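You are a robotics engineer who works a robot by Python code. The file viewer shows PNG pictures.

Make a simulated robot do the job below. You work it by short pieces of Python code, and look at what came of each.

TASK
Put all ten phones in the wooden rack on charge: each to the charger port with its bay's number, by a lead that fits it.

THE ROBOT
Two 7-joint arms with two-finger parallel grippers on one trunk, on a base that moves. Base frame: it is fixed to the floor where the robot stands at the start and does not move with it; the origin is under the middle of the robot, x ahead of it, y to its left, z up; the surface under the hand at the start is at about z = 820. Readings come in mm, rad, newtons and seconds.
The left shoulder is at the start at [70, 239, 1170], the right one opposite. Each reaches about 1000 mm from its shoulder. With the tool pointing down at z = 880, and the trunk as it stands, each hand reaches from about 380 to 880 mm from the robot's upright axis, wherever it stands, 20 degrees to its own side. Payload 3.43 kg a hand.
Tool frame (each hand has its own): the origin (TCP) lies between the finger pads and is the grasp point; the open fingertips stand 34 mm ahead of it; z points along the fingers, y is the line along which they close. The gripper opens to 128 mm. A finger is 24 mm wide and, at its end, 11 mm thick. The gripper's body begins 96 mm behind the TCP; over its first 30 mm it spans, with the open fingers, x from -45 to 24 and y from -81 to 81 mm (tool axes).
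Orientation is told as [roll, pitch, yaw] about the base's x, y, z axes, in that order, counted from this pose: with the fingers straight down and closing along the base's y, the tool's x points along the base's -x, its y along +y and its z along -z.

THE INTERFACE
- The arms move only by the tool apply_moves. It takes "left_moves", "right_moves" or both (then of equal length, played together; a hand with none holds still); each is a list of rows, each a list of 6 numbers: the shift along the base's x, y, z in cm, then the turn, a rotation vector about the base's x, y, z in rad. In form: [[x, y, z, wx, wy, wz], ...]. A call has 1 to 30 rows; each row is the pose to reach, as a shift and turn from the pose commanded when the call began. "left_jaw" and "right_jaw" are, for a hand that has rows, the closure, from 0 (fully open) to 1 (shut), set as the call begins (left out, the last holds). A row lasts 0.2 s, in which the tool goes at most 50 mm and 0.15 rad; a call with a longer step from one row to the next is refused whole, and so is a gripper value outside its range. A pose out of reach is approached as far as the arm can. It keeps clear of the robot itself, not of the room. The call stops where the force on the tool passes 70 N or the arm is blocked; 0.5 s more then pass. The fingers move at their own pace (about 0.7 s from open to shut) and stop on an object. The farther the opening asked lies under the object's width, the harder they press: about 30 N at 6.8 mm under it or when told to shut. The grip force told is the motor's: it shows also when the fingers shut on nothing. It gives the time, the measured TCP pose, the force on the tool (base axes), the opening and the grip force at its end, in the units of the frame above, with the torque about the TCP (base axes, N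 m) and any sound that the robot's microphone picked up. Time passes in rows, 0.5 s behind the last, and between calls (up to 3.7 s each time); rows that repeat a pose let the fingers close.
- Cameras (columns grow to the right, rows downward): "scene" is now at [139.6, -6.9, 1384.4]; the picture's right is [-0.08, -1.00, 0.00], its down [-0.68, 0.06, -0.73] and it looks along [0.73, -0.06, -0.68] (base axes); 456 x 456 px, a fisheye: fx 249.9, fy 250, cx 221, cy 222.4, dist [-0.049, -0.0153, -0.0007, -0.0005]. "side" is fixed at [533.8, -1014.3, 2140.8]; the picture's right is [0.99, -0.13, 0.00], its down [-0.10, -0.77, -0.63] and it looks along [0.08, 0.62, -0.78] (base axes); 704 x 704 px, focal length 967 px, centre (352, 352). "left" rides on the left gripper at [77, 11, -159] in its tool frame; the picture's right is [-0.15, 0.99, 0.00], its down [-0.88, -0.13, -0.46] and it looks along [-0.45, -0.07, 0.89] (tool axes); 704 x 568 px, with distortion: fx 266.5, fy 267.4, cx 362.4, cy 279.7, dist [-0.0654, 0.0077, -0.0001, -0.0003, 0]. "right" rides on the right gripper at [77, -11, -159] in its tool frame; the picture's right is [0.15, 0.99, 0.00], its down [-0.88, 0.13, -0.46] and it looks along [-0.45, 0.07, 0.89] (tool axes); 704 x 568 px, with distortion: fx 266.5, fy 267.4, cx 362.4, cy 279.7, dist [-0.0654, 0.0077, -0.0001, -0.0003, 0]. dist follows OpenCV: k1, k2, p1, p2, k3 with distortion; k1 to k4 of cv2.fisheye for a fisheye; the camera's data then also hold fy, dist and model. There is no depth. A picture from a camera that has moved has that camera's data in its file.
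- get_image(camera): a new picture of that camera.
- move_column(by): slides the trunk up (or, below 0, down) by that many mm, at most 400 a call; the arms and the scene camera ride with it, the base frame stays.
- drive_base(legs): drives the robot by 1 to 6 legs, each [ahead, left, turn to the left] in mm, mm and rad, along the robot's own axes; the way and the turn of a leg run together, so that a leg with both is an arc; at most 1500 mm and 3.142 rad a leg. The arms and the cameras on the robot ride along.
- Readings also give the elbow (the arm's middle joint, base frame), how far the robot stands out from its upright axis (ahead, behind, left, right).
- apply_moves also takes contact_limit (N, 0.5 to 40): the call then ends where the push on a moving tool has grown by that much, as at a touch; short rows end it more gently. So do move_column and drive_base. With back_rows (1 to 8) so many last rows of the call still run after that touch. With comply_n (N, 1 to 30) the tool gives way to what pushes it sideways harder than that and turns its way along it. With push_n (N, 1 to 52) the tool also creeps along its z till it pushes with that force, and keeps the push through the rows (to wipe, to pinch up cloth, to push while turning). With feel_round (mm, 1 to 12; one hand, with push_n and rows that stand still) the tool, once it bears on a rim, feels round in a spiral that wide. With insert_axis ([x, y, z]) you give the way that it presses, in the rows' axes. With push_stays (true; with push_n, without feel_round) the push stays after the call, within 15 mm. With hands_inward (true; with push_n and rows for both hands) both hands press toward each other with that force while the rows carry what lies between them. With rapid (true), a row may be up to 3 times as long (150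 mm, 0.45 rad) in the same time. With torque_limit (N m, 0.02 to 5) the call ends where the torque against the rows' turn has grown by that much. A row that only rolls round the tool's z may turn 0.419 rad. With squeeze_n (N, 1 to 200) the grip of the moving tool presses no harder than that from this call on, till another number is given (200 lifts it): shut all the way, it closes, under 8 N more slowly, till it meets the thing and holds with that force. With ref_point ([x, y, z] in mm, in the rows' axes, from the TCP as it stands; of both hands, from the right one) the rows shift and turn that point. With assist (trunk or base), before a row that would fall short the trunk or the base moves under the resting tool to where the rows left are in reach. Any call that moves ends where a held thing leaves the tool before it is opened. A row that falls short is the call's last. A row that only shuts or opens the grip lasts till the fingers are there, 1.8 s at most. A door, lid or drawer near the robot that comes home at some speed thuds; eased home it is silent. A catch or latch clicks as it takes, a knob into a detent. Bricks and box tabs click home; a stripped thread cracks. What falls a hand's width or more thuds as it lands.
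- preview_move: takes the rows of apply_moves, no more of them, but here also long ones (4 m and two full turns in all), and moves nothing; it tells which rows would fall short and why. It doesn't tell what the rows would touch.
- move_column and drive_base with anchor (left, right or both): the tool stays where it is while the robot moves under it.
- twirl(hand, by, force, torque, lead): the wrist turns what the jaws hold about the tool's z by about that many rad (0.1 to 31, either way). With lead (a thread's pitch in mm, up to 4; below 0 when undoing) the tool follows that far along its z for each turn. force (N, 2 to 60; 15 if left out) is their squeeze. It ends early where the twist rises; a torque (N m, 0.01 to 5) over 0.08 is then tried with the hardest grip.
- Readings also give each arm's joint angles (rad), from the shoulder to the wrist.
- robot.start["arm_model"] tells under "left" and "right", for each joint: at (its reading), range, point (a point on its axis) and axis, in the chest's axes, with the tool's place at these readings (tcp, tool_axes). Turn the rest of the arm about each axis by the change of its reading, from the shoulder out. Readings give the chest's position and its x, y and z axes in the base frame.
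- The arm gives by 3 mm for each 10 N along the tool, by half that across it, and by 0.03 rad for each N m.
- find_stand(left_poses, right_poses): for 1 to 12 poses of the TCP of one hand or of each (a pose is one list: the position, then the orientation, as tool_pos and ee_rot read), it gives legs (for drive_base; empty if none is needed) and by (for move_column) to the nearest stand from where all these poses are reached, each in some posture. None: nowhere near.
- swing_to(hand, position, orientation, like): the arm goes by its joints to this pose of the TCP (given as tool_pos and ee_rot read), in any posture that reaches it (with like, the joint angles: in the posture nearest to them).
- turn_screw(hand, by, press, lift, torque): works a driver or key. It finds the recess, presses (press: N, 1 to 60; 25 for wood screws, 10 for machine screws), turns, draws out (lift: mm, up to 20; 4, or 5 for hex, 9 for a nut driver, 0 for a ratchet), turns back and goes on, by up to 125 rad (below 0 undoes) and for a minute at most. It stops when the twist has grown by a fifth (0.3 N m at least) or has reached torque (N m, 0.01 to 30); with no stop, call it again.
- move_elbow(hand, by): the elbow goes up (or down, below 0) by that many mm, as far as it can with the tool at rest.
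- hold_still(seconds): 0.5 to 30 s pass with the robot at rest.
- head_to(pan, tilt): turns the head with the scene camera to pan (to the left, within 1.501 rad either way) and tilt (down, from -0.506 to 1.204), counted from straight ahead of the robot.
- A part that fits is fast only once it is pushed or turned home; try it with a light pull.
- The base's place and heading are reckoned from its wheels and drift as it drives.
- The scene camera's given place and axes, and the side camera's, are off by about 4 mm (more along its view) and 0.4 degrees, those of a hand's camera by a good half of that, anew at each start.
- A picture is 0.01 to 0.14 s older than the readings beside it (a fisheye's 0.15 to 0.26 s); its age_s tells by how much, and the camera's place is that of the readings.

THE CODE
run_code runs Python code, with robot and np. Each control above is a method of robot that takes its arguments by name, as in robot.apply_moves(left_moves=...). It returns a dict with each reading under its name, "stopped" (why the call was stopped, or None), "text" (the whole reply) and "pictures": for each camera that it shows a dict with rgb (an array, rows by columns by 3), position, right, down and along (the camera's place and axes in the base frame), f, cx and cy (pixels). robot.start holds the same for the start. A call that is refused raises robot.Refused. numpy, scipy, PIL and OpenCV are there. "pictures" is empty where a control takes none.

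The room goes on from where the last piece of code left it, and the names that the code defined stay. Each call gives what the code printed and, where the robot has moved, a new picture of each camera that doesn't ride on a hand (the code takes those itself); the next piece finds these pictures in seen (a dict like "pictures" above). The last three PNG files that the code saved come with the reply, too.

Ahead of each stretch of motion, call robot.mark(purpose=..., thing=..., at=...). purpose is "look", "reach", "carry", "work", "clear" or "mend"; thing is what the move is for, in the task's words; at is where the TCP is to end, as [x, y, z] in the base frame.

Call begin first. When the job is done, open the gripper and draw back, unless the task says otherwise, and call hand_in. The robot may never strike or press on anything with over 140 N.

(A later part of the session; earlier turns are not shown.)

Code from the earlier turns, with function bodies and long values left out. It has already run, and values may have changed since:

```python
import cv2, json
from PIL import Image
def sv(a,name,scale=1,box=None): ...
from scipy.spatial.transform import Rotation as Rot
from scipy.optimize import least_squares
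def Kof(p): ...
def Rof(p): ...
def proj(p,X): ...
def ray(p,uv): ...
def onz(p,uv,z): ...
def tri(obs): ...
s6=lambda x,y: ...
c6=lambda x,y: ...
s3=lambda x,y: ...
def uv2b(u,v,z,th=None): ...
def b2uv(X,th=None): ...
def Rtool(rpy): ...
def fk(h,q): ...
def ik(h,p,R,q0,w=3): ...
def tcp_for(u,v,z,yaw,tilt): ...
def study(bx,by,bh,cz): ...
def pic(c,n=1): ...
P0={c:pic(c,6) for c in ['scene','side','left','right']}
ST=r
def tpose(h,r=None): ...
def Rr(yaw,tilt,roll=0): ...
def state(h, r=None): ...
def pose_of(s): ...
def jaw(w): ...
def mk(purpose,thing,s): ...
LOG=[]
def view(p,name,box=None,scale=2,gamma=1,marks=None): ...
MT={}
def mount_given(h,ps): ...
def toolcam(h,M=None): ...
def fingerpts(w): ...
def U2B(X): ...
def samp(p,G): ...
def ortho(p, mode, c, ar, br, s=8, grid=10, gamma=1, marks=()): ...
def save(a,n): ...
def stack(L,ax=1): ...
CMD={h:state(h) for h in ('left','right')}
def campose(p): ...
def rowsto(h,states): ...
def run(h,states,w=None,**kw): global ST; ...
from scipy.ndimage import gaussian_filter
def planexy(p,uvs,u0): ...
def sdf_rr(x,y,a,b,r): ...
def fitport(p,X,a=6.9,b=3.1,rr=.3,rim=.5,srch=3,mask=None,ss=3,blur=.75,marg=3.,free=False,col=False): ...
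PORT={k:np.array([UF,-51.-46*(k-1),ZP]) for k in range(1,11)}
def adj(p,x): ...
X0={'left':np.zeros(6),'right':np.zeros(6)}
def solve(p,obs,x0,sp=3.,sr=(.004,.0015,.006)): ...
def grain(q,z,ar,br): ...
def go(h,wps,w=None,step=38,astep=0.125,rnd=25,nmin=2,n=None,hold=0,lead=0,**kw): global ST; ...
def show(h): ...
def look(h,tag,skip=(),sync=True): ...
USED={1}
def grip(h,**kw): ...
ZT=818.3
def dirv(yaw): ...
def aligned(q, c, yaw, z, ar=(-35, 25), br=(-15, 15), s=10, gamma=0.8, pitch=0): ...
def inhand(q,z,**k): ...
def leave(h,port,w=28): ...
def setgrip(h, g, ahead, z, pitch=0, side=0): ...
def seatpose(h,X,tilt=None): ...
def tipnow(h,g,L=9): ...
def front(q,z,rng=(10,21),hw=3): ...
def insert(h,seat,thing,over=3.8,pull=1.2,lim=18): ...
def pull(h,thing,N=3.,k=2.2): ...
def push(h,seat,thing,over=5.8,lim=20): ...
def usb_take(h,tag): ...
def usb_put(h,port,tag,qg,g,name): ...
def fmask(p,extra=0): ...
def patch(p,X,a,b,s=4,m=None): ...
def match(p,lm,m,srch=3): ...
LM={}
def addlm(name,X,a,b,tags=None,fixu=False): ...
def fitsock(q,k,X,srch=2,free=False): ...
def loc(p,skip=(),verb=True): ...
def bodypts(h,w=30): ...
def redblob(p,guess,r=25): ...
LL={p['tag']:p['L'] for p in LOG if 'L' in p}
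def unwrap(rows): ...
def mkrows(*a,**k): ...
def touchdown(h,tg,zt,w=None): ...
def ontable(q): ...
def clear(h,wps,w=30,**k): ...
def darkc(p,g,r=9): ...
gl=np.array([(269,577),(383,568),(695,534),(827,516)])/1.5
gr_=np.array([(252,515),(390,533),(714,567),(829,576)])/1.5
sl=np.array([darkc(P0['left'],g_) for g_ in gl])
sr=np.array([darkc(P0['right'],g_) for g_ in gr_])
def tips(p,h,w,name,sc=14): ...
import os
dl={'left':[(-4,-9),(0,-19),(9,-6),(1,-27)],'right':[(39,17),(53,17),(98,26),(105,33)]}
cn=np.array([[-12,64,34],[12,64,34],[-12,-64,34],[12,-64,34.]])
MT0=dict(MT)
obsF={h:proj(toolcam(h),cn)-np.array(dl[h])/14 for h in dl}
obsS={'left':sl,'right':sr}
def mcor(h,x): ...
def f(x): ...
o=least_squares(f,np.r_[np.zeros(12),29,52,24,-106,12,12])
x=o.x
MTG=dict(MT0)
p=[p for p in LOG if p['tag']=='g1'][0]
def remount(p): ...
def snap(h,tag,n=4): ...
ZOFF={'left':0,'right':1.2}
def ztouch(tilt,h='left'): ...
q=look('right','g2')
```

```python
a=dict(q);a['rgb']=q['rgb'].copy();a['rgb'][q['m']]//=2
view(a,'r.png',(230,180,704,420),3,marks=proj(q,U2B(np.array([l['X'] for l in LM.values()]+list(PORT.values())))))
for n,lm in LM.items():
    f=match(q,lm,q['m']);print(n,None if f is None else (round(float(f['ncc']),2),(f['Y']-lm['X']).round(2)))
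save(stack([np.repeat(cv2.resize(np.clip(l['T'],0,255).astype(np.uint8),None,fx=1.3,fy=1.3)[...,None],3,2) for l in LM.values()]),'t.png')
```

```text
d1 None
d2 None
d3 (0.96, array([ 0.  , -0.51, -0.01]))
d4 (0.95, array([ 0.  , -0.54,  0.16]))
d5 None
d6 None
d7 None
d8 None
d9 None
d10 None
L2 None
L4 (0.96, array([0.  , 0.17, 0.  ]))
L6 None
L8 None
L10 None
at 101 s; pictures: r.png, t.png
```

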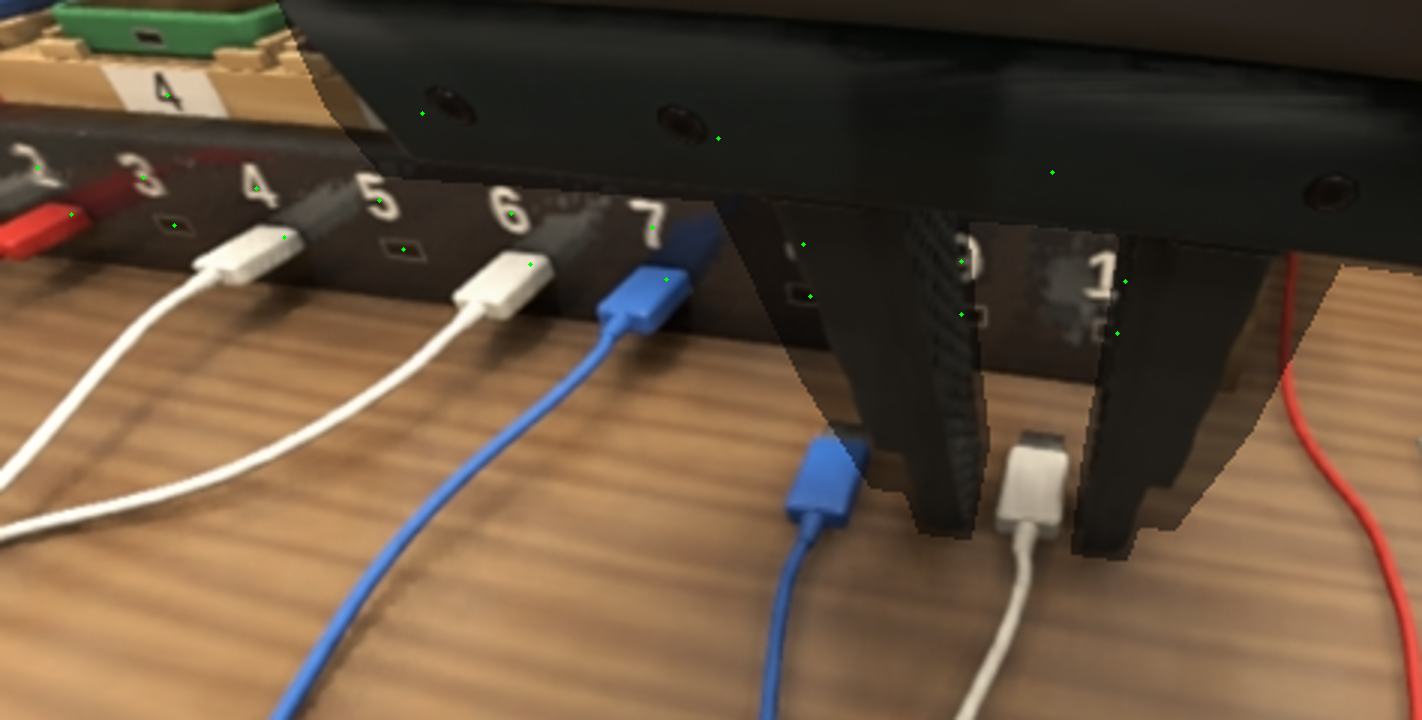

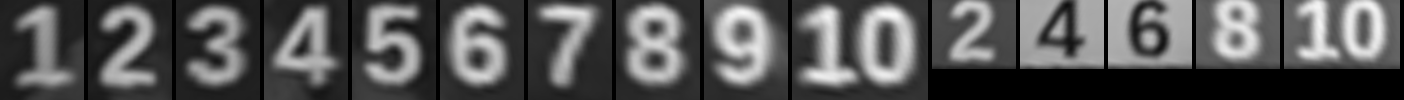

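```python
def fmask(p,extra=0):
    h=p['hand'];tc=toolcam(h);w=p['w']/2;m=np.zeros((568,704),np.uint8)
    for s in(-1,1):
        for (z0,z1,t0,t1) in[(34,5,11,11),(8,-96,18,18)]:
            pts=[[x,s*(w+t),z] for x in(-12.5,12.5) for z,tt in((z0,t0),(z1,t1)) for t in(-.3,tt)]
            cv2.fillConvexPoly(m,cv2.convexHull(proj(tc,pts).round().astype(np.int32)),1)
    poly={'left':[(0,568),(30,530),(122,428),(125,410),(160,365),(350,352),(580,316),(610,325),(620,375),(703,440),(703,568)],
          'right':[(0,568),(0,455),(88,378),(82,358),(128,316),(350,348),(570,365),(594,385),(612,425),(703,560)]}[h]
    cv2.fillPoly(m,[np.array(poly,np.int32)],1)
    if extra: m=cv2.dilate(m,np.ones((2*extra+1,)*2,np.uint8))
    return m>0
def patch2(p,X,a,b,m,s=4):
    Z=np.arange(b,-b-1e-6,-1/s);V=np.arange(a,-a-1e-6,-1/s);ZZ,VV=np.meshgrid(Z,V,indexing='ij')
    G=np.stack([ZZ*0+X[0],X[1]+VV,X[2]+ZZ],-1);Bw=U2B(G).reshape(-1,3);c=(Bw-p['position'])@Rof(p).T
    if c[:,2].min()<20 or (np.hypot(c[:,0],c[:,1])/c[:,2]).max()>2.2: return None,None
    uv=proj(p,Bw).reshape(G.shape[:2]+(2,)).astype(np.float32)
    ok=(uv[...,0]>1)&(uv[...,1]>1)&(uv[...,0]<702)&(uv[...,1]<566)
    ok&=~m[np.clip(uv[...,1]+.5,0,567).astype(int),np.clip(uv[...,0]+.5,0,703).astype(int)]
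    return cv2.remap(p['rgb'].astype(np.float32).mean(2),uv[...,0],uv[...,1],cv2.INTER_CUBIC),ok
def match(p,lm,m,srch=3):
    I,ok=patch2(p,lm['X'],lm['a']+srch,lm['b']+srch,m)
    if I is None or ok.mean()<.4: return None
    I=gaussian_filter(I,1.);I=I-I[ok].mean();T=gaussian_filter(lm['T'],1.);T=(T-T.mean()).astype(np.float32);M=ok.astype(np.float32);O=np.ones_like(T)
    cc=lambda A,B:cv2.matchTemplate(A.astype(np.float32),B,cv2.TM_CCORR).astype(float)
    n=cc(M,O)+1e-6;sI=cc(I*M,O);sT=cc(M,T)
    r=(cc(I*M,T)-sI*sT/n)/np.sqrt(np.maximum((cc(I*I*M,O)-sI**2/n)*(cc(M,T*T)-sT**2/n),1e-6));r[n<.5*T.size]=-1
    i,j=np.unravel_index(r.argmax(),r.shape)
    if i in(0,r.shape[0]-1) or j in(0,r.shape[1]-1) or r[i-1:i+2,j-1:j+2].min()<0: return None
    di=.5*(r[i-1,j]-r[i+1,j])/(r[i-1,j]-2*r[i,j]+r[i+1,j]);dj=.5*(r[i,j-1]-r[i,j+1])/(r[i,j-1]-2*r[i,j]+r[i,j+1])
    Y=lm['X']+[0,srch-(j+dj)/4,srch-(i+di)/4]
    return dict(uv=proj(p,U2B(Y))[0],ncc=r[i,j],Y=Y,fr=n[i,j]/T.size)
def edges(q,m):
    o=[]
    for v in np.arange(-40,-481,-11.5):
        I,ok=patch2(q,[835,v,819.7],3,3.5,m,s=5)
        if I is None or not ok.all(): continue
        pr=I.mean(1);gq=np.gradient(gaussian_filter(pr,1.5));i=gq.argmax()
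        if not 4<i<len(pr)-5 or I.std(1).max()>4 or pr[-4]-pr[3]<15 or pr[3]>85 or pr[-4]>175: continue
        di=.5*(gq[i-1]-gq[i+1])/(gq[i-1]-2*gq[i]+gq[i+1]);z=819.7+3.5-(i+di)/5
        o.append((v,z,proj(q,U2B([835,v,z]))[0]))
    return o
ZE=819.7
def solve(p,obs,x0,sp=1.5,sr=(.002,.0015,.003),ed=()):
    X=U2B(np.array([o[0] for o in obs]));uv=np.array([o[1] for o in obs]);w=np.array([o[2] for o in obs])[:,None]
    eu=np.array([e[2] for e in ed])
    def f(x):
        q=adj(p,x);r=[((proj(q,X)-uv)*w).ravel(),(x[:3]-x0[:3])/sp,(x[3:]-x0[3:])/np.array(sr)]
        if len(ed)>1: r.append((planexy(q,eu,835)[1]-ZE)/.35)
        return np.concatenate(r)
    s=least_squares(f,x0,loss='soft_l1',x_scale=[1,1,1,.003,.003,.003],diff_step=None)
    return s.x,proj(adj(p,s.x),X)-uv,np.linalg.inv(s.jac.T@s.jac)
def loc(p,skip=(),verb=True):
    m=fmask(p,1);x=X0[p['hand']].copy();q=adj(p,x);ed=[]
    for it in range(2):
        obs=[];ks=[]
        for k,X in PORT.items():
            if k in skip or patch(q,X,3,2,1,m) is None: continue
            d=X-b2uv(q['position'])
            if np.linalg.norm(d)**2/d[0]>800: continue
            f=fitport(q,X,mask=m,srch=4 if it==0 else 1)
            if f and f['e']<.35 and f['fr']>.55: obs.append((X,f['uv'],f['fr']/(.06+.5*f['e'])));ks.append('p%d'%k)
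        for n,lm in LM.items():
            f=match(q,lm,m,srch=5 if it==0 else 2)
            if f and f['ncc']>.87: obs.append((lm['X'],f['uv'],f['fr']**2/((.08 if n[0]!='d' else .13)+2*(1-f['ncc']))));ks.append(n)
        if len(obs)<2:
            if verb: print(p['tag'],'too few landmarks; hand',campose(q))
            q['m']=m;return q
        if it: ed=edges(q,m)
        x,res,cov=solve(p,obs,X0[p['hand']],ed=ed);q=adj(p,x)
    p['obs']=obs;p['x']=x;q['obs']=obs;q['m']=m
    if verb: print(p['tag'],' '.join(ks),'edges',len(ed),'dx',x[:3],'drot',np.degrees(x[3:]),'rms',res.std().round(2),'hand',campose(q))
    return q
for t in ('a3','b4','di'):
    e=edges(LL[t],fmask(LL[t],1));print(t,len(e),np.mean([x[1] for x in e]).round(2),np.std([x[1] for x in e]).round(2))
for t in ('di','ej','fj','g1b','g2'): q=loc([p for p in LOG if p['tag']==t][0],skip=USED)
```

```text
a3 25 819.6 0.11
b4 30 819.85 0.11
di 25 819.86 0.14
di p3 p5 p8 p9 p10 d1 d2 d3 d4 d5 d6 d8 d9 d10 L2 L4 L8 L10 edges 25 dx [-0.08 -2.16 -1.47] drot [0.1  0.08 0.44] rms 0.1 hand [ 818.52 -280.96  841.01   -0.31   22.05   -0.27]
ej p5 d1 d2 d4 d5 d6 d7 d8 d9 L4 L6 L8 edges 14 dx [-1.28 -2.53 -0.71] drot [0.04 0.11 0.4 ] rms 0.1 hand [818.37 -97.47 841.41  -0.18  16.45  -0.17]
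fj p3 d1 d2 d3 d4 d5 d7 d8 d9 L4 L6 L8 edges 19 dx [-1.93 -2.75 -0.29] drot [0.09 0.07 0.43] rms 0.14 hand [830.77 -73.61 899.76  -0.31  11.85   0.06]
g1b p5 d1 d3 d5 d6 d7 L2 L4 L6 L8 L10 edges 12 dx [ 0.98 -2.94  0.2 ] drot [-0.17  0.03  0.15] rms 0.16 hand [ 773.75 -449.48  854.08   -0.21   22.      0.01]
g2 p3 p5 d2 d3 d4 d5 d6 d7 L4 edges 13 dx [ 0.6  -2.32 -0.52] drot [-0.1  -0.02  0.1 ] rms 0.17 hand [ 781.26 -446.4   825.05   -0.24   21.96   -0.02]
at 101 s; pictures: none, as the robot has not moved
```

```python
ZOFF['right']=1.7;ZE=819.78
X0['right']=np.r_[.6,-2.6,-.2,np.radians([-.13,0,.13])]
CMD['right']=campose(q)
qg,g=usb_take('right','h');s=seatpose('right',PORT[9]);pre=s+[-14.5,0,.3,0,0,0];print(s)
mk('carry','USB plug of the fourth white lead to port 9',pre)
go('right',[[g[0]+6,g[1]+4,pre[2]-1,0,s[4]],pre+[-6,-3,0,0,0,0],pre],step=20,rnd=12)
q=look('right','hp');gq=campose(q);print(tipnow('right',gq)-PORT[9])
save(stack([inhand(qg,826,s=14),inhand(q,3.8+tipnow('right',gq,0)[2],s=14)]),'r.png')
```

```text
right t 101.8 cmd [ 781.26 -446.4   825.05   -0.24   21.96   -0.02] rd [ 782.82 -443.8   823.03   -0.33   21.77   -0.05] F [-0.14  0.57  0.1 ] w 15.1 g 30.0 stop: None
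hg p3 p5 p8 d3 d4 d5 d6 d7 d8 L4 edges 12 dx [ 0.01 -2.83 -0.14] drot [-0.12 -0.05  0.12] rms 0.17 hand [ 781.56 -446.28  825.1    -0.23   21.87   -0.02]
ahead 17.299999999999976
[ 817.7  -419.    842.9     0.     21.87    0.  ]
right t 103.0 cmd [ 803.2  -419.    843.2     0.     21.87    0.  ] rd [ 805.7  -416.98  841.43    0.02   21.77   -0.05] F [-0.33  0.31 -0.1 ] w 15.1 g 30.6 stop: None
hp p3 p5 p9 p10 d3 d4 d5 d6 d7 d9 d10 L4 L6 L8 edges 13 dx [ 1.78 -2.52  0.24] drot [-0.1   0.06  0.01] rms 0.19 hand [ 803.65 -419.19  842.86    0.26   21.78   -0.05]
[-5.06 -0.07 -0.08]
at 103 s; pictures: scene, side, r.png
```

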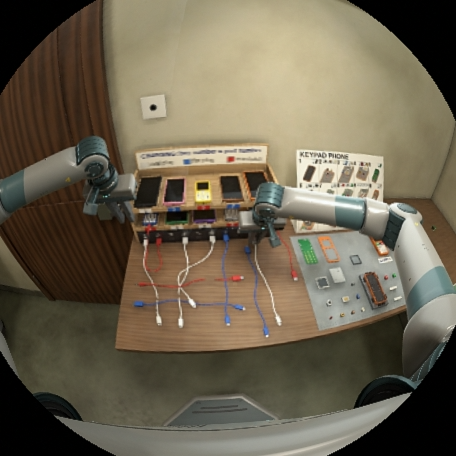

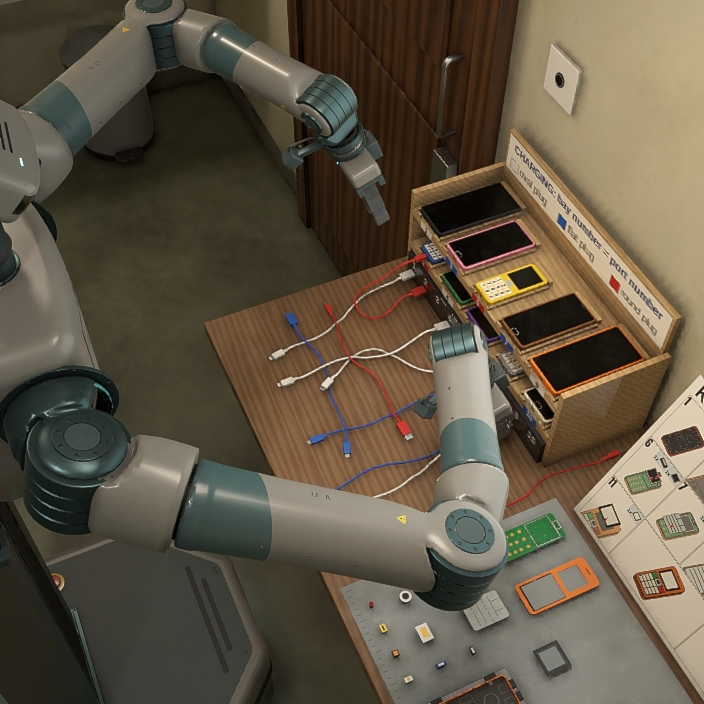

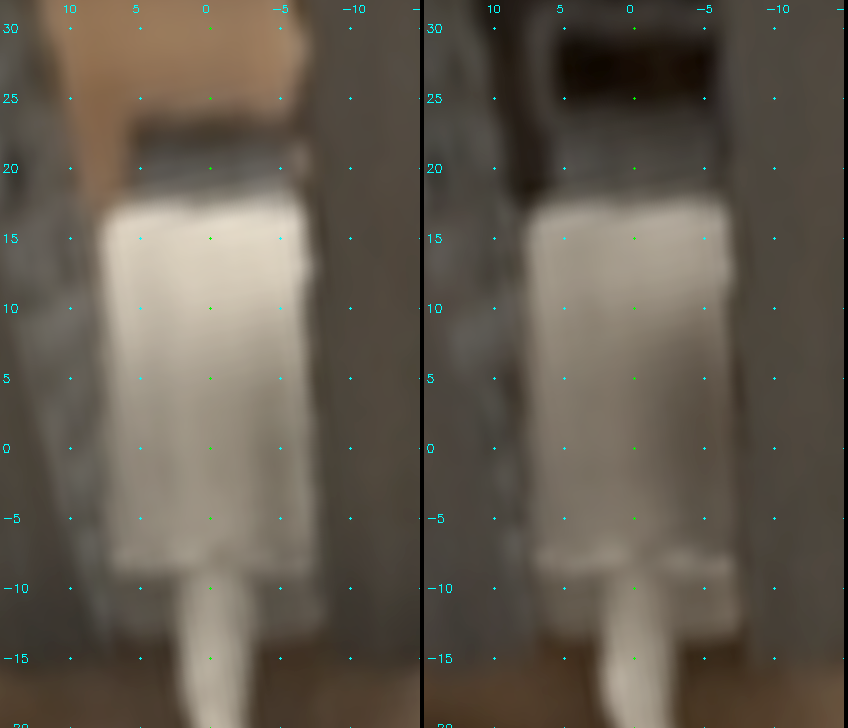

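```python
def usb_finish(h,port,tag,s,name,dz=-.3,img='l.png'):
    ok=push(h,s+[0,0,dz,0,0,0],'press the %s into port %d'%(name,port));assert ok
    USED.add(port);f=pull(h,'the plug in port %d'%port,N=3.2,k=2.1)
    q=look(h,tag+'i',sync=False);v=PORT[port][1];save(ortho(q,'top',843.7,(790,842),(v-16,v+16),10,5,.8),img)
    CMD[h]=campose(q)-[f/2.2,0,0,0,0,0];print('face',tipnow(h,campose(q),0));return q
q=usb_finish('right',9,'h',s,'white USB plug',img='r.png')
save(ortho(q,'top',826,(640,825),(-480,-320),6,10),'r2.png')
```

```text
right t 105.1 cmd [ 823.5  -419.    842.6     0.     21.87    0.  ] rd [ 816.81 -417.48  842.13   -0.35   21.31   -0.11] F [-11.46   0.11   1.2 ] w 15.1 g 30.1 stop: None
    ['heard: snap']
right t 105.9 cmd [ 816.52 -419.    842.6     0.     21.87    0.  ] rd [ 816.88 -417.56  841.89   -0.23   22.06   -0.11] F [ 1.87  1.   -3.7 ] w 15.1 g 29.8 stop: None
hi p5 p10 d3 d4 d5 d6 d7 d9 d10 L4 L6 L8 edges 14 dx [ 1.35 -2.   -0.  ] drot [-0.12  0.13  0.07] rms 0.21 hand [ 817.9  -418.87  842.21   -0.12   22.13   -0.02]
face [ 835.22 -418.91  839.39]
at 106 s; pictures: scene, side, r.png, r2.png
```

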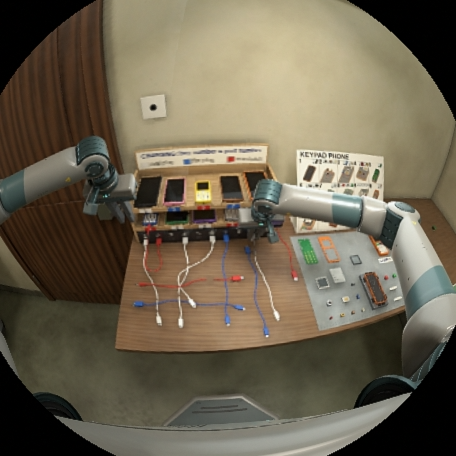

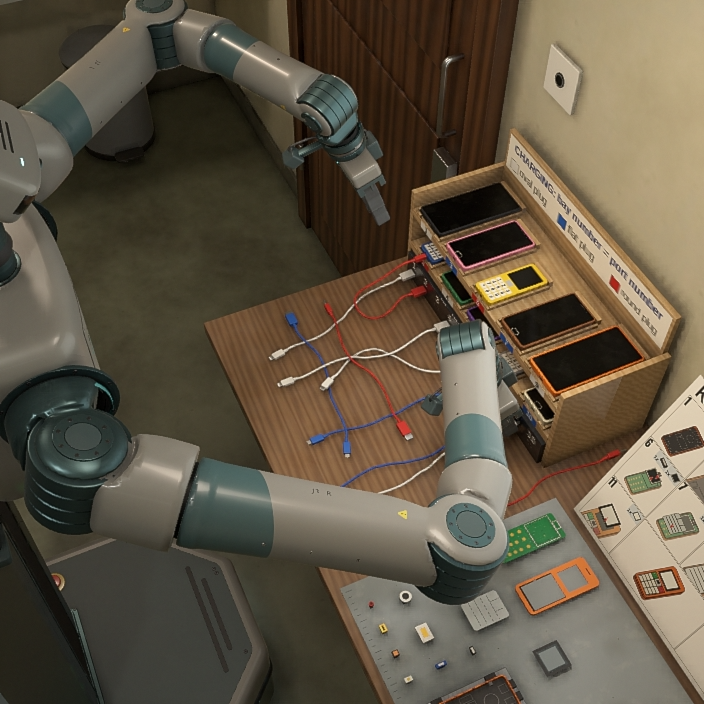

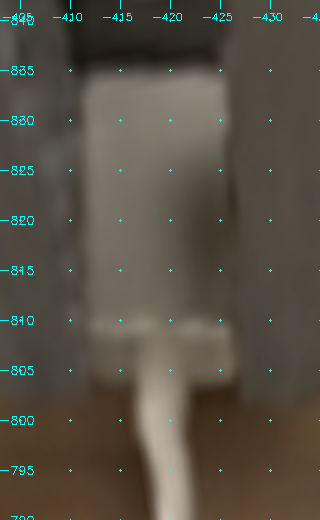

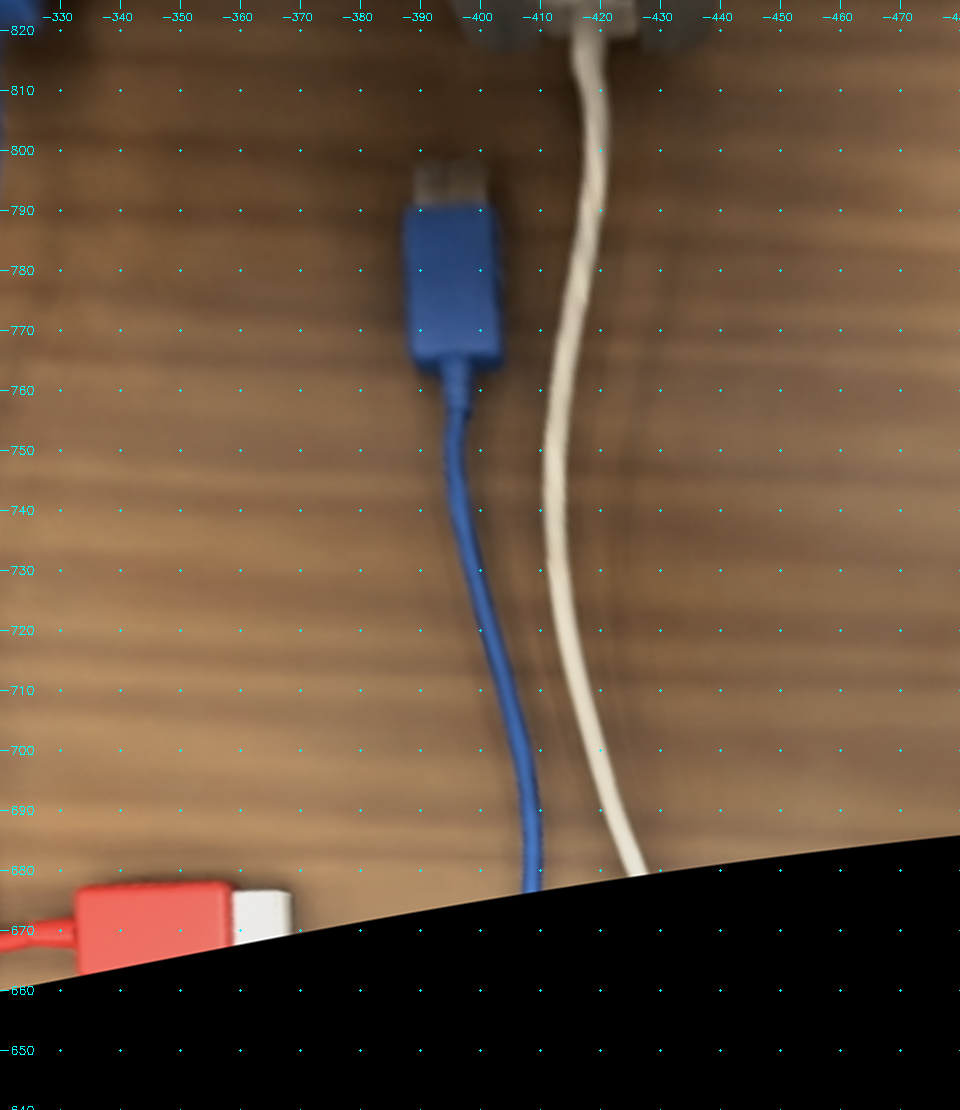

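```python
leave('right',9,w=22)
c=np.array([791,-394.8])-15.8*dirv(2.5)
mk('reach','USB plug of the second blue lead',[*c,825.2,2.5,22])
go('right',[[780,-390,866,2,22],[c[0]-3,c[1]+8,838,2.5,22],[c[0]-1,c[1]+.5,834,2.5,22],[*c,825.2,2.5,22]],step=16,rnd=10)
q=look('right','i1')
save(inhand(q,826,s=12),'r.png');view(q,'r2.png',(250,150,500,340),4)
```

```text
right t 107.4 cmd [ 808.05 -418.87  864.21   -0.12   22.13   -0.02] rd [ 808.56 -417.74  864.83   -0.33   22.23   -0.05] F [-0.54  1.   -0.9 ] w 22.0 g 0.1 stop: None
right t 109.2 cmd [ 775.22 -395.49  825.2     2.5    22.      0.  ] rd [ 777.02 -394.95  826.42    2.23   22.17    0.32] F [ 1.13 -0.76  0.4 ] w 21.9 g 0.0 stop: None
i1 p3 p5 p10 d1 d2 d3 d4 d5 d6 d8 d10 L2 edges 13 dx [ 1.66 -2.66 -0.9 ] drot [-0.1  -0.1   0.12] rms 0.14 hand [ 775.24 -396.04  826.09    2.47   22.17    0.38]
at 109 s; pictures: scene, side, r.png, r2.png
```

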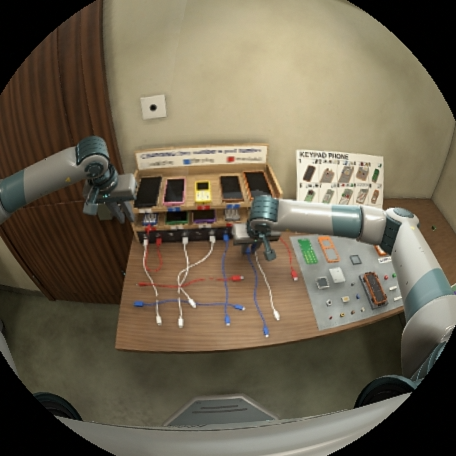

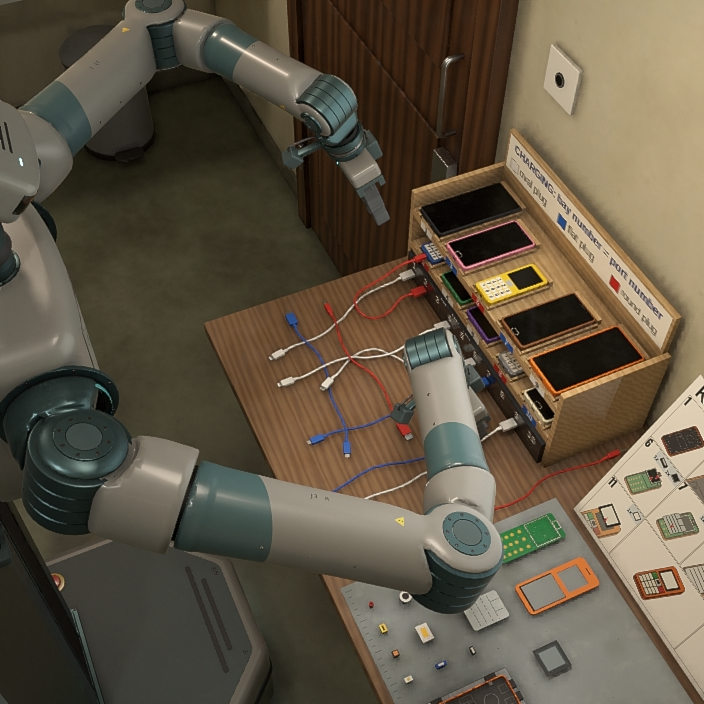

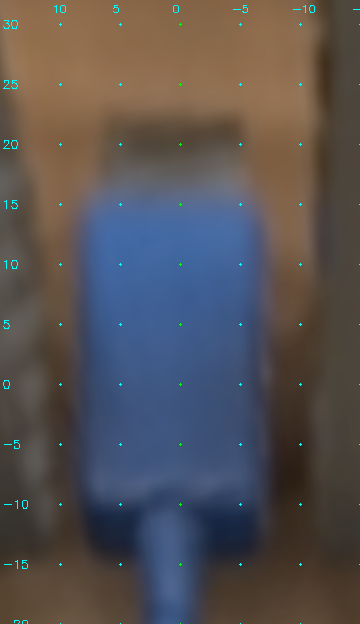

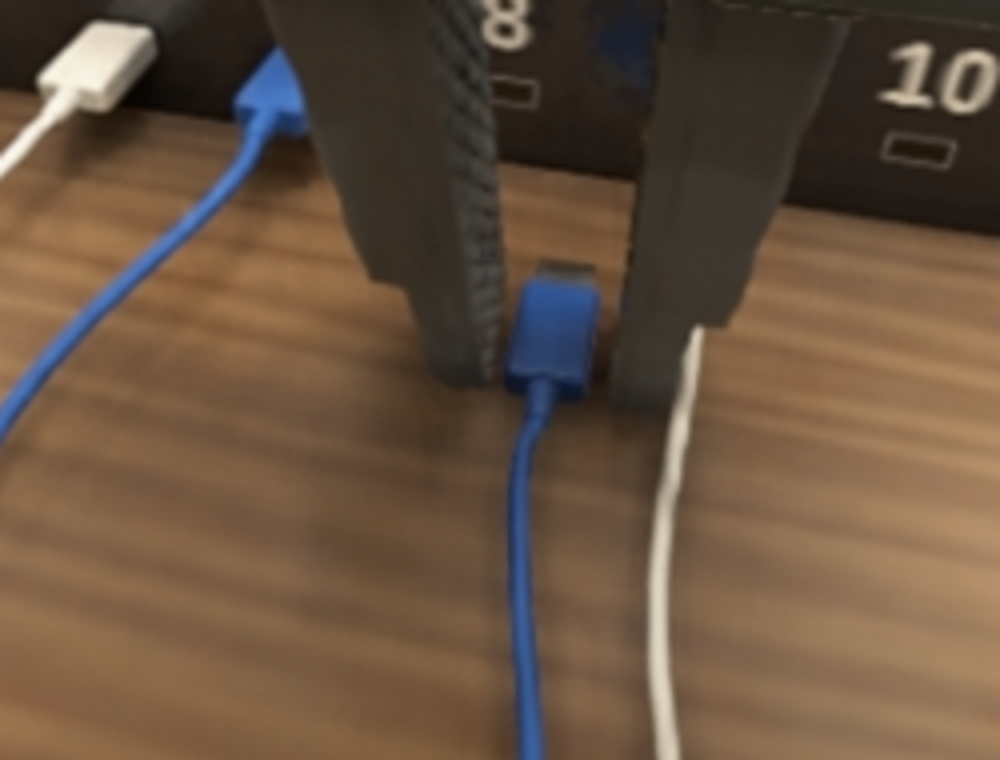

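```python
qg,g=usb_take('right','i');s=seatpose('right',PORT[10]);pre=s+[-14.5,0,-.8,0,0,0];print(s)
mk('carry','USB plug of the second blue lead to port 10',pre)
go('right',[[g[0]+2,g[1],882,2,s[4]],[785,-462,885,0,s[4]],pre+[-6,0,8,0,0,0],pre],step=24,rnd=22)
q=look('right','ip');gq=campose(q);t=tipnow('right',gq);print(t-PORT[10])
save(stack([inhand(qg,826,s=14),inhand(q,3.8+tipnow('right',gq,0)[2],s=14)]),'r.png')
assert np.abs(t-PORT[10])[1:].max()<2.5 and t[0]<833
q=usb_finish('right',10,'i',s,'blue USB plug',dz=-.7,img='r2.png')
view(q,'r3.png',(0,0,704,440),2)
```

```text
right t 109.8 cmd [ 775.24 -396.04  826.09    2.47   22.17    0.38] rd [ 776.68 -395.17  825.9     2.44   22.12    0.42] F [-0.16  0.15  0.  ] w 14.7 g 29.8 stop: None
ig p3 p5 p10 d1 d2 d3 d4 d5 d6 d10 L2 edges 15 dx [ 1.65 -2.63 -1.24] drot [-0.09 -0.11  0.14] rms 0.16 hand [ 774.97 -396.35  825.32    2.49   22.12    0.38]
ahead 16.299999999999976
[ 818.7  -464.98  843.12    0.     22.12    0.  ]
right t 112.1 cmd [ 804.2  -464.98  842.32    0.     22.12    0.  ] rd [ 804.28 -463.84  841.95   -0.18   21.89   -0.53] F [-1.39 -0.1   0.8 ] w 14.7 g 29.6 stop: None
ip p5 p8 d3 d5 d6 d7 d8 d10 L4 L6 L8 edges 11 dx [ 0.64 -2.33  0.81] drot [-0.13  0.03  0.11] rms 0.22 hand [ 803.74 -464.99  843.17    0.03   21.88   -0.54]
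[-5.97 -0.02 -0.06]
right t 114.4 cmd [ 824.5  -464.98  842.42    0.     22.12    0.  ] rd [ 818.71 -464.4   842.71   -0.09   21.72    0.27] F [-14.61  -1.35   5.9 ] w 14.9 g 29.7 stop: None
    ['heard: snap']
right t 115.4 cmd [ 816.02 -464.98  842.42    0.     22.12    0.  ] rd [ 819.72 -462.48  841.33   -0.14   22.69    0.26] F [ 3.95 -1.09 -0.2 ] w 14.9 g 30.4 stop: None
ii p5 p8 d3 d5 d6 d7 d8 L4 L6 L8 edges 10 dx [ 1.8  -2.72  0.36] drot [-0.15 -0.06  0.08] rms 0.21 hand [ 818.44 -464.55  842.78    0.01   22.55    0.32]
face [ 834.76 -464.55  839.77]
at 115 s; pictures: scene, side, r.png, r2.png, r3.png
```

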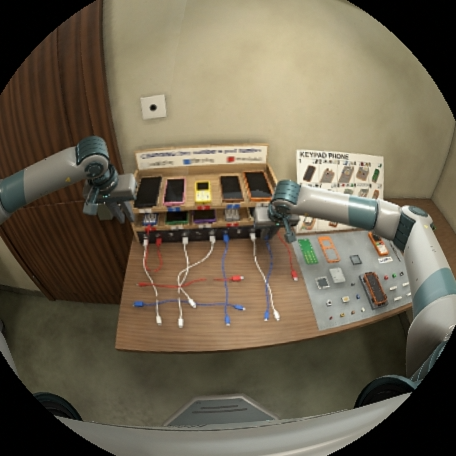

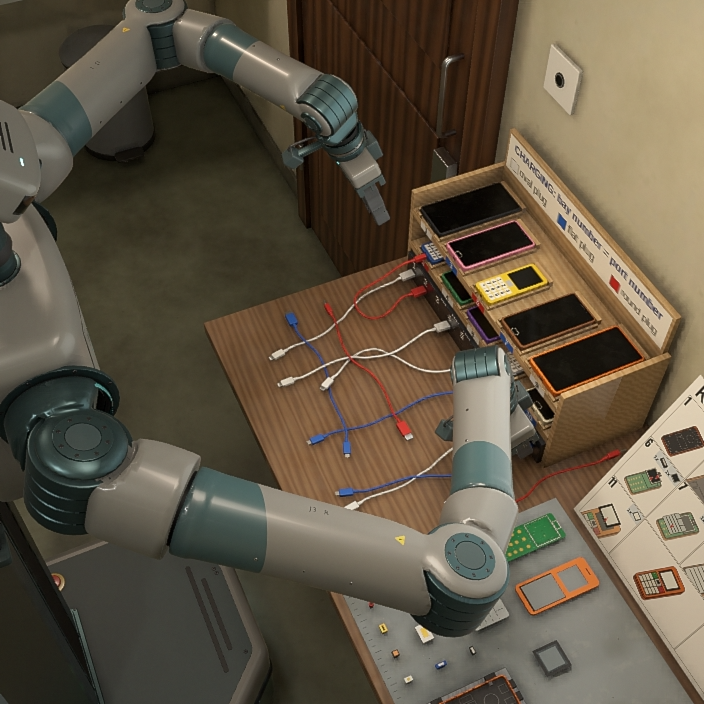

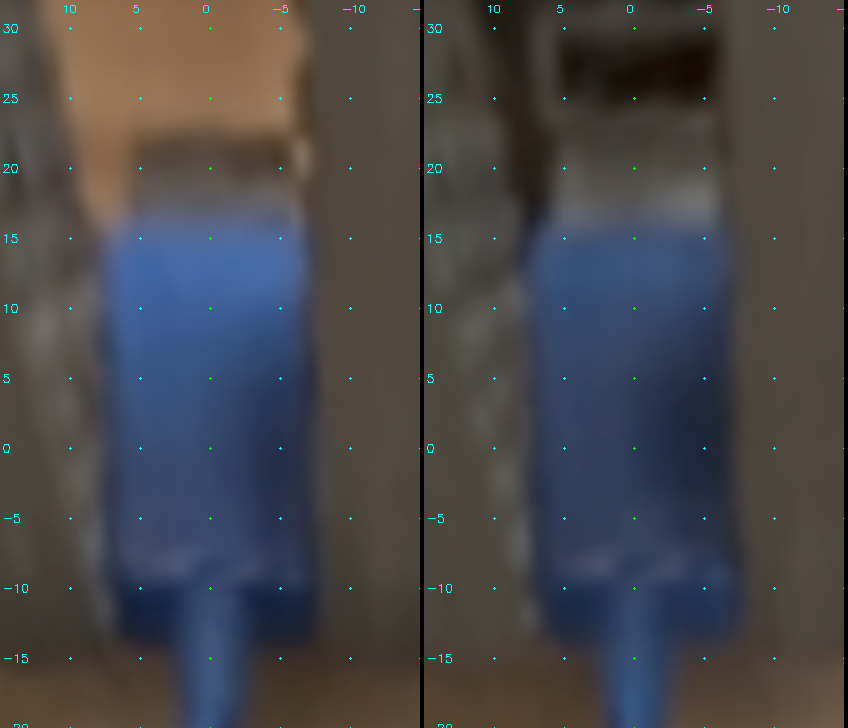

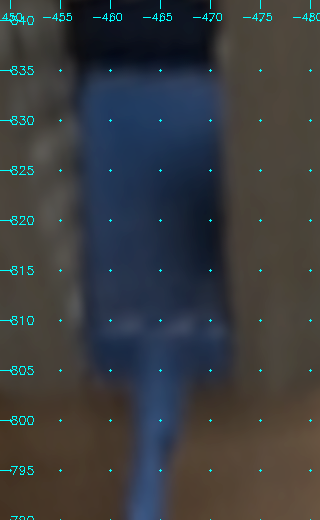

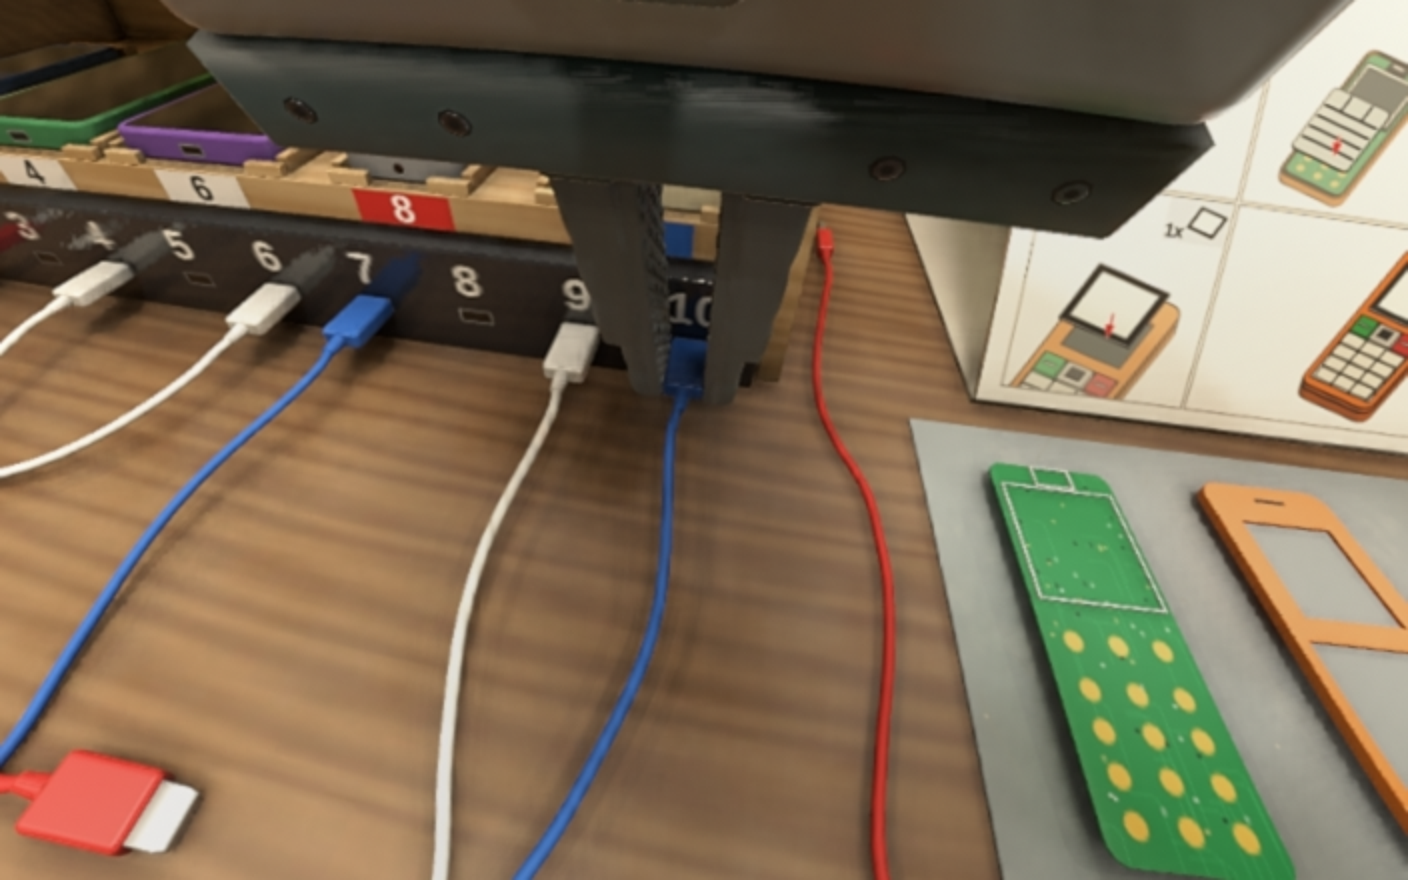

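```python
leave('right',10)
wp=[[745,-410,890,-40,22],[670,-334,856,-88,22]]
clear('right',wp,rnd=50)
mk('reach','USB plug of the second red lead',[670,-343,825,-88,22])
go('right',wp,rnd=50)
q=look('right','j1')
LL={p['tag']:p['L'] for p in LOG if 'L' in p}
save(stack([aligned(qq,(670,-343),-88,826,ar=(-35,28),br=(-16,16)) for qq in (q,LL['ii'],LL['g0'],LL['d1'])]),'r.png');view(q,'r2.png',(0,0,704,440),2)
for qq in (q,LL['ii'],LL['g0'],LL['d1']): print(b2uv(qq['position']))
```

```text
right t 117.7 cmd [ 807.64 -464.55  864.78    0.01   22.55    0.32] rd [ 807.21 -463.02  862.29   -0.26   22.06    0.27] F [-0.57 -0.14  0.3 ] w 27.7 g 0.0 stop: None
rows 14 rack clearance [21, 29, 37, 46, 53, 55, 58, 60, 63, 67, 73, 80, 87, 90] | every row is in reach
right t 121.6 cmd [ 670. -334.  856.  -88.   22.    0.] rd [ 669.14 -333.15  854.24  -88.12   21.83    0.05] F [0.03 0.1  0.3 ] w 27.7 g 0.1 stop: None
j1 p5 p8 d5 d6 d7 d8 d9 L6 L8 edges 10 dx [-1.23  1.29  0.21] drot [-0.05  0.09  0.14] rms 0.07 hand [ 670.59 -332.65  854.16  -87.84   21.91    0.07]
[ 655.09 -194.21 1001.84]
[ 677.88 -475.49  988.85]
[ 628.58  -28.35 1155.66]
[ 652.11 -224.87  974.11]
at 122 s; pictures: scene, side, r.png, r2.png
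```

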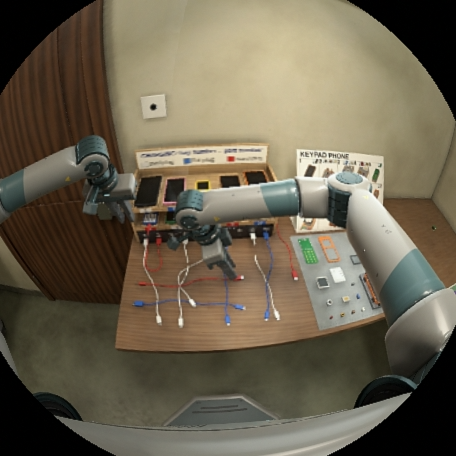

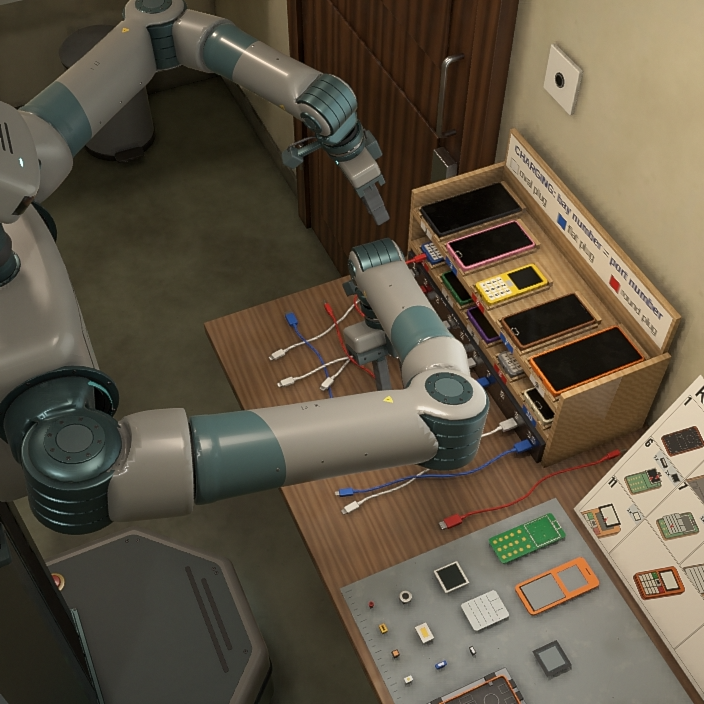

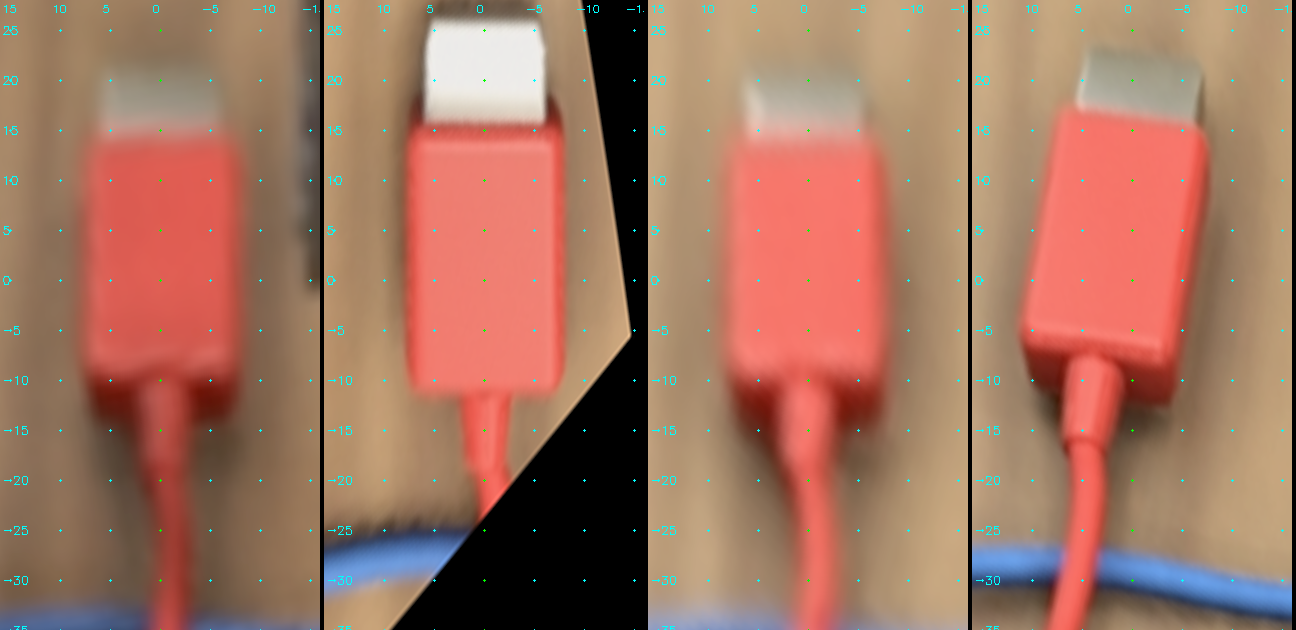

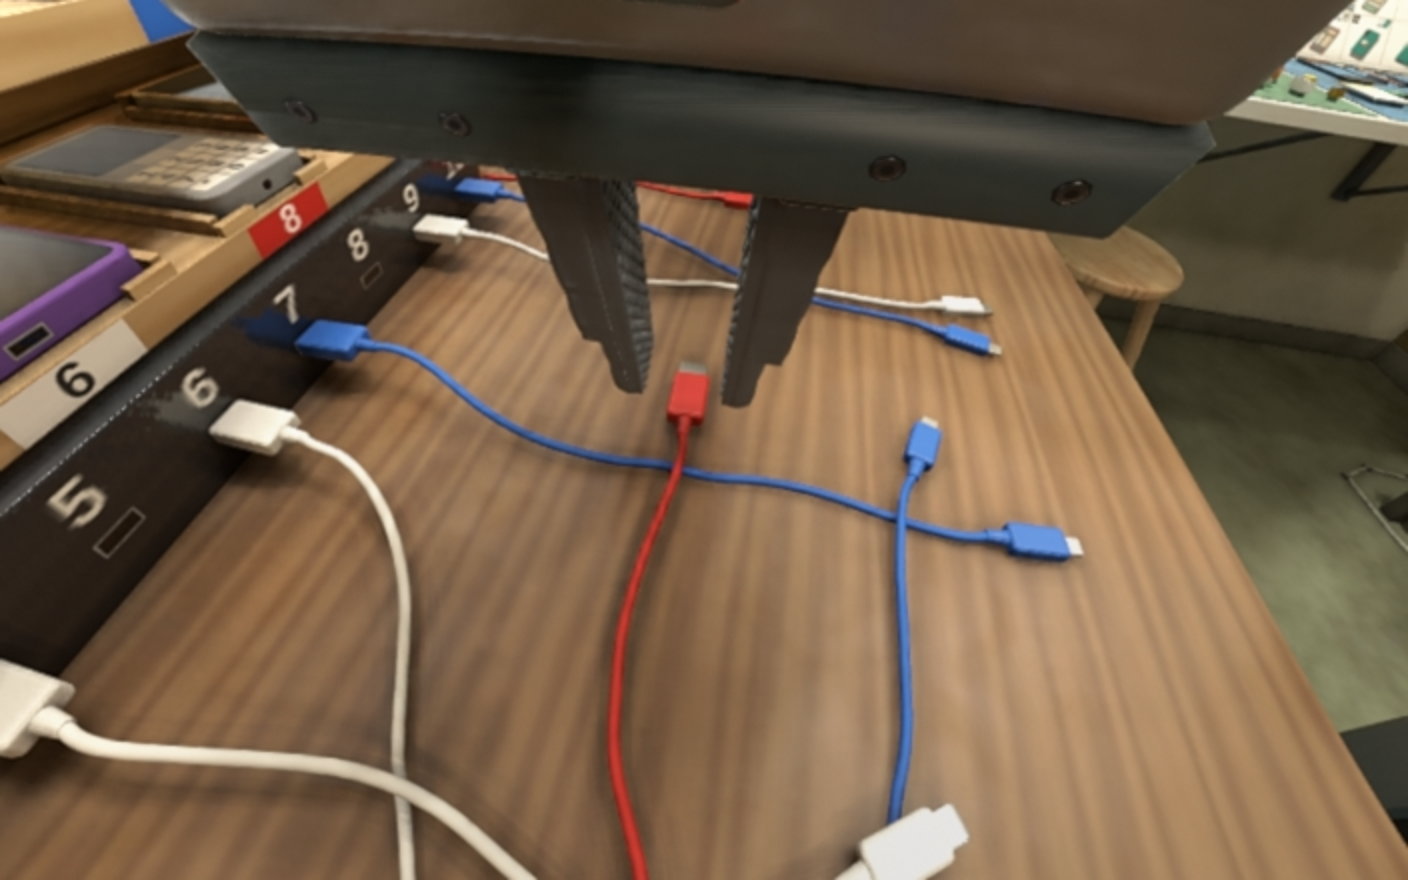

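```python
c=np.array([670,-343.])+(14.7-15.8)*dirv(-88)
touchdown('right',[c[0]+.2,c[1],0,-88,21],ztouch(21,'right'))
grip('right');qg=look('right','jg');g=campose(qg);gR=g.copy();qgR=qg
print(front(qg,826));save(inhand(qg,826,s=14),'r.png')
from scipy.spatial import cKDTree
def cloud(h,s,w=20):
    sy=11 if h=='left' else -11
    def box(x,y,z,d=8):
        G=np.stack(np.meshgrid(*[np.linspace(a,b,max(2,int(abs(b-a)/d)+1)) for a,b in(x,y,z)],indexing='ij'),-1);return G.reshape(-1,3)
    Pn=np.r_[box((-45,24),(-81,81),(-96,-150)),box((-48,48),(-48,48),(-150,-290),12),box((62,100),(sy-18,sy+18),(-152,-192)),box((-12,12),(-w/2-18,w/2+18),(34,-96))]
    p,R=pose_of(np.r_[s,0][:6]);return p+Pn@R.T
def gap(sl,sr): return cKDTree(cloud('left',sl)).query(cloud('right',sr))[0].min().round(0)
Lg=[657,-57,821.3,90,12]
for sr in ([700,-335,865,-25,21],[705,-335,860,-5,21],[710,-330,860,0,21],[690,-340,850,-30,21]): print(sr,gap(Lg,sr),gap([657,-62,858,90,12],sr))
for sl in ([735,-160,870,60,12],[720,-160,870,50,12],[730,-150,870,70,12]): print(sl,gap(sl,[819,-373,842,0,22]))
```

```text
right t 124.6 cmd [ 670.16 -341.9   820.3   -88.     21.      0.  ] rd [ 670.43 -341.09  823.64  -88.08   20.91    0.  ] F [ 0.44 -0.97  0.  ] w 27.7 g 0.1 stop: stopped in row 13 (right hand): the force on the tool changed by as much as was asked; the commanded pose now lies on the row's line, as far along as the tool got
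right t 125.1 cmd [ 670.16 -341.9   824.8   -88.     21.      0.  ] rd [ 670.31 -341.34  823.66  -88.12   21.03   -0.11] F [ 0.25  0.13 -0.1 ] w 14.6 g 29.8 stop: None
jg p8 d6 d7 d8 L8 edges 9 dx [-0.23  1.78 -0.31] drot [-0.14  0.01  0.09] rms 0.06 hand [ 670.5  -341.93  824.52  -87.96   21.18    0.01]
15.299999999999981
[700, -335, 865, -25, 21] 23.0 23.0
[705, -335, 860, -5, 21] 45.0 46.0
[710, -330, 860, 0, 21] 47.0 45.0
[690, -340, 850, -30, 21] 25.0 28.0
[735, -160, 870, 60, 12] 37.0
[720, -160, 870, 50, 12] 38.0
[730, -150, 870, 70, 12] 37.0
at 125 s; pictures: scene, side, r.png
```

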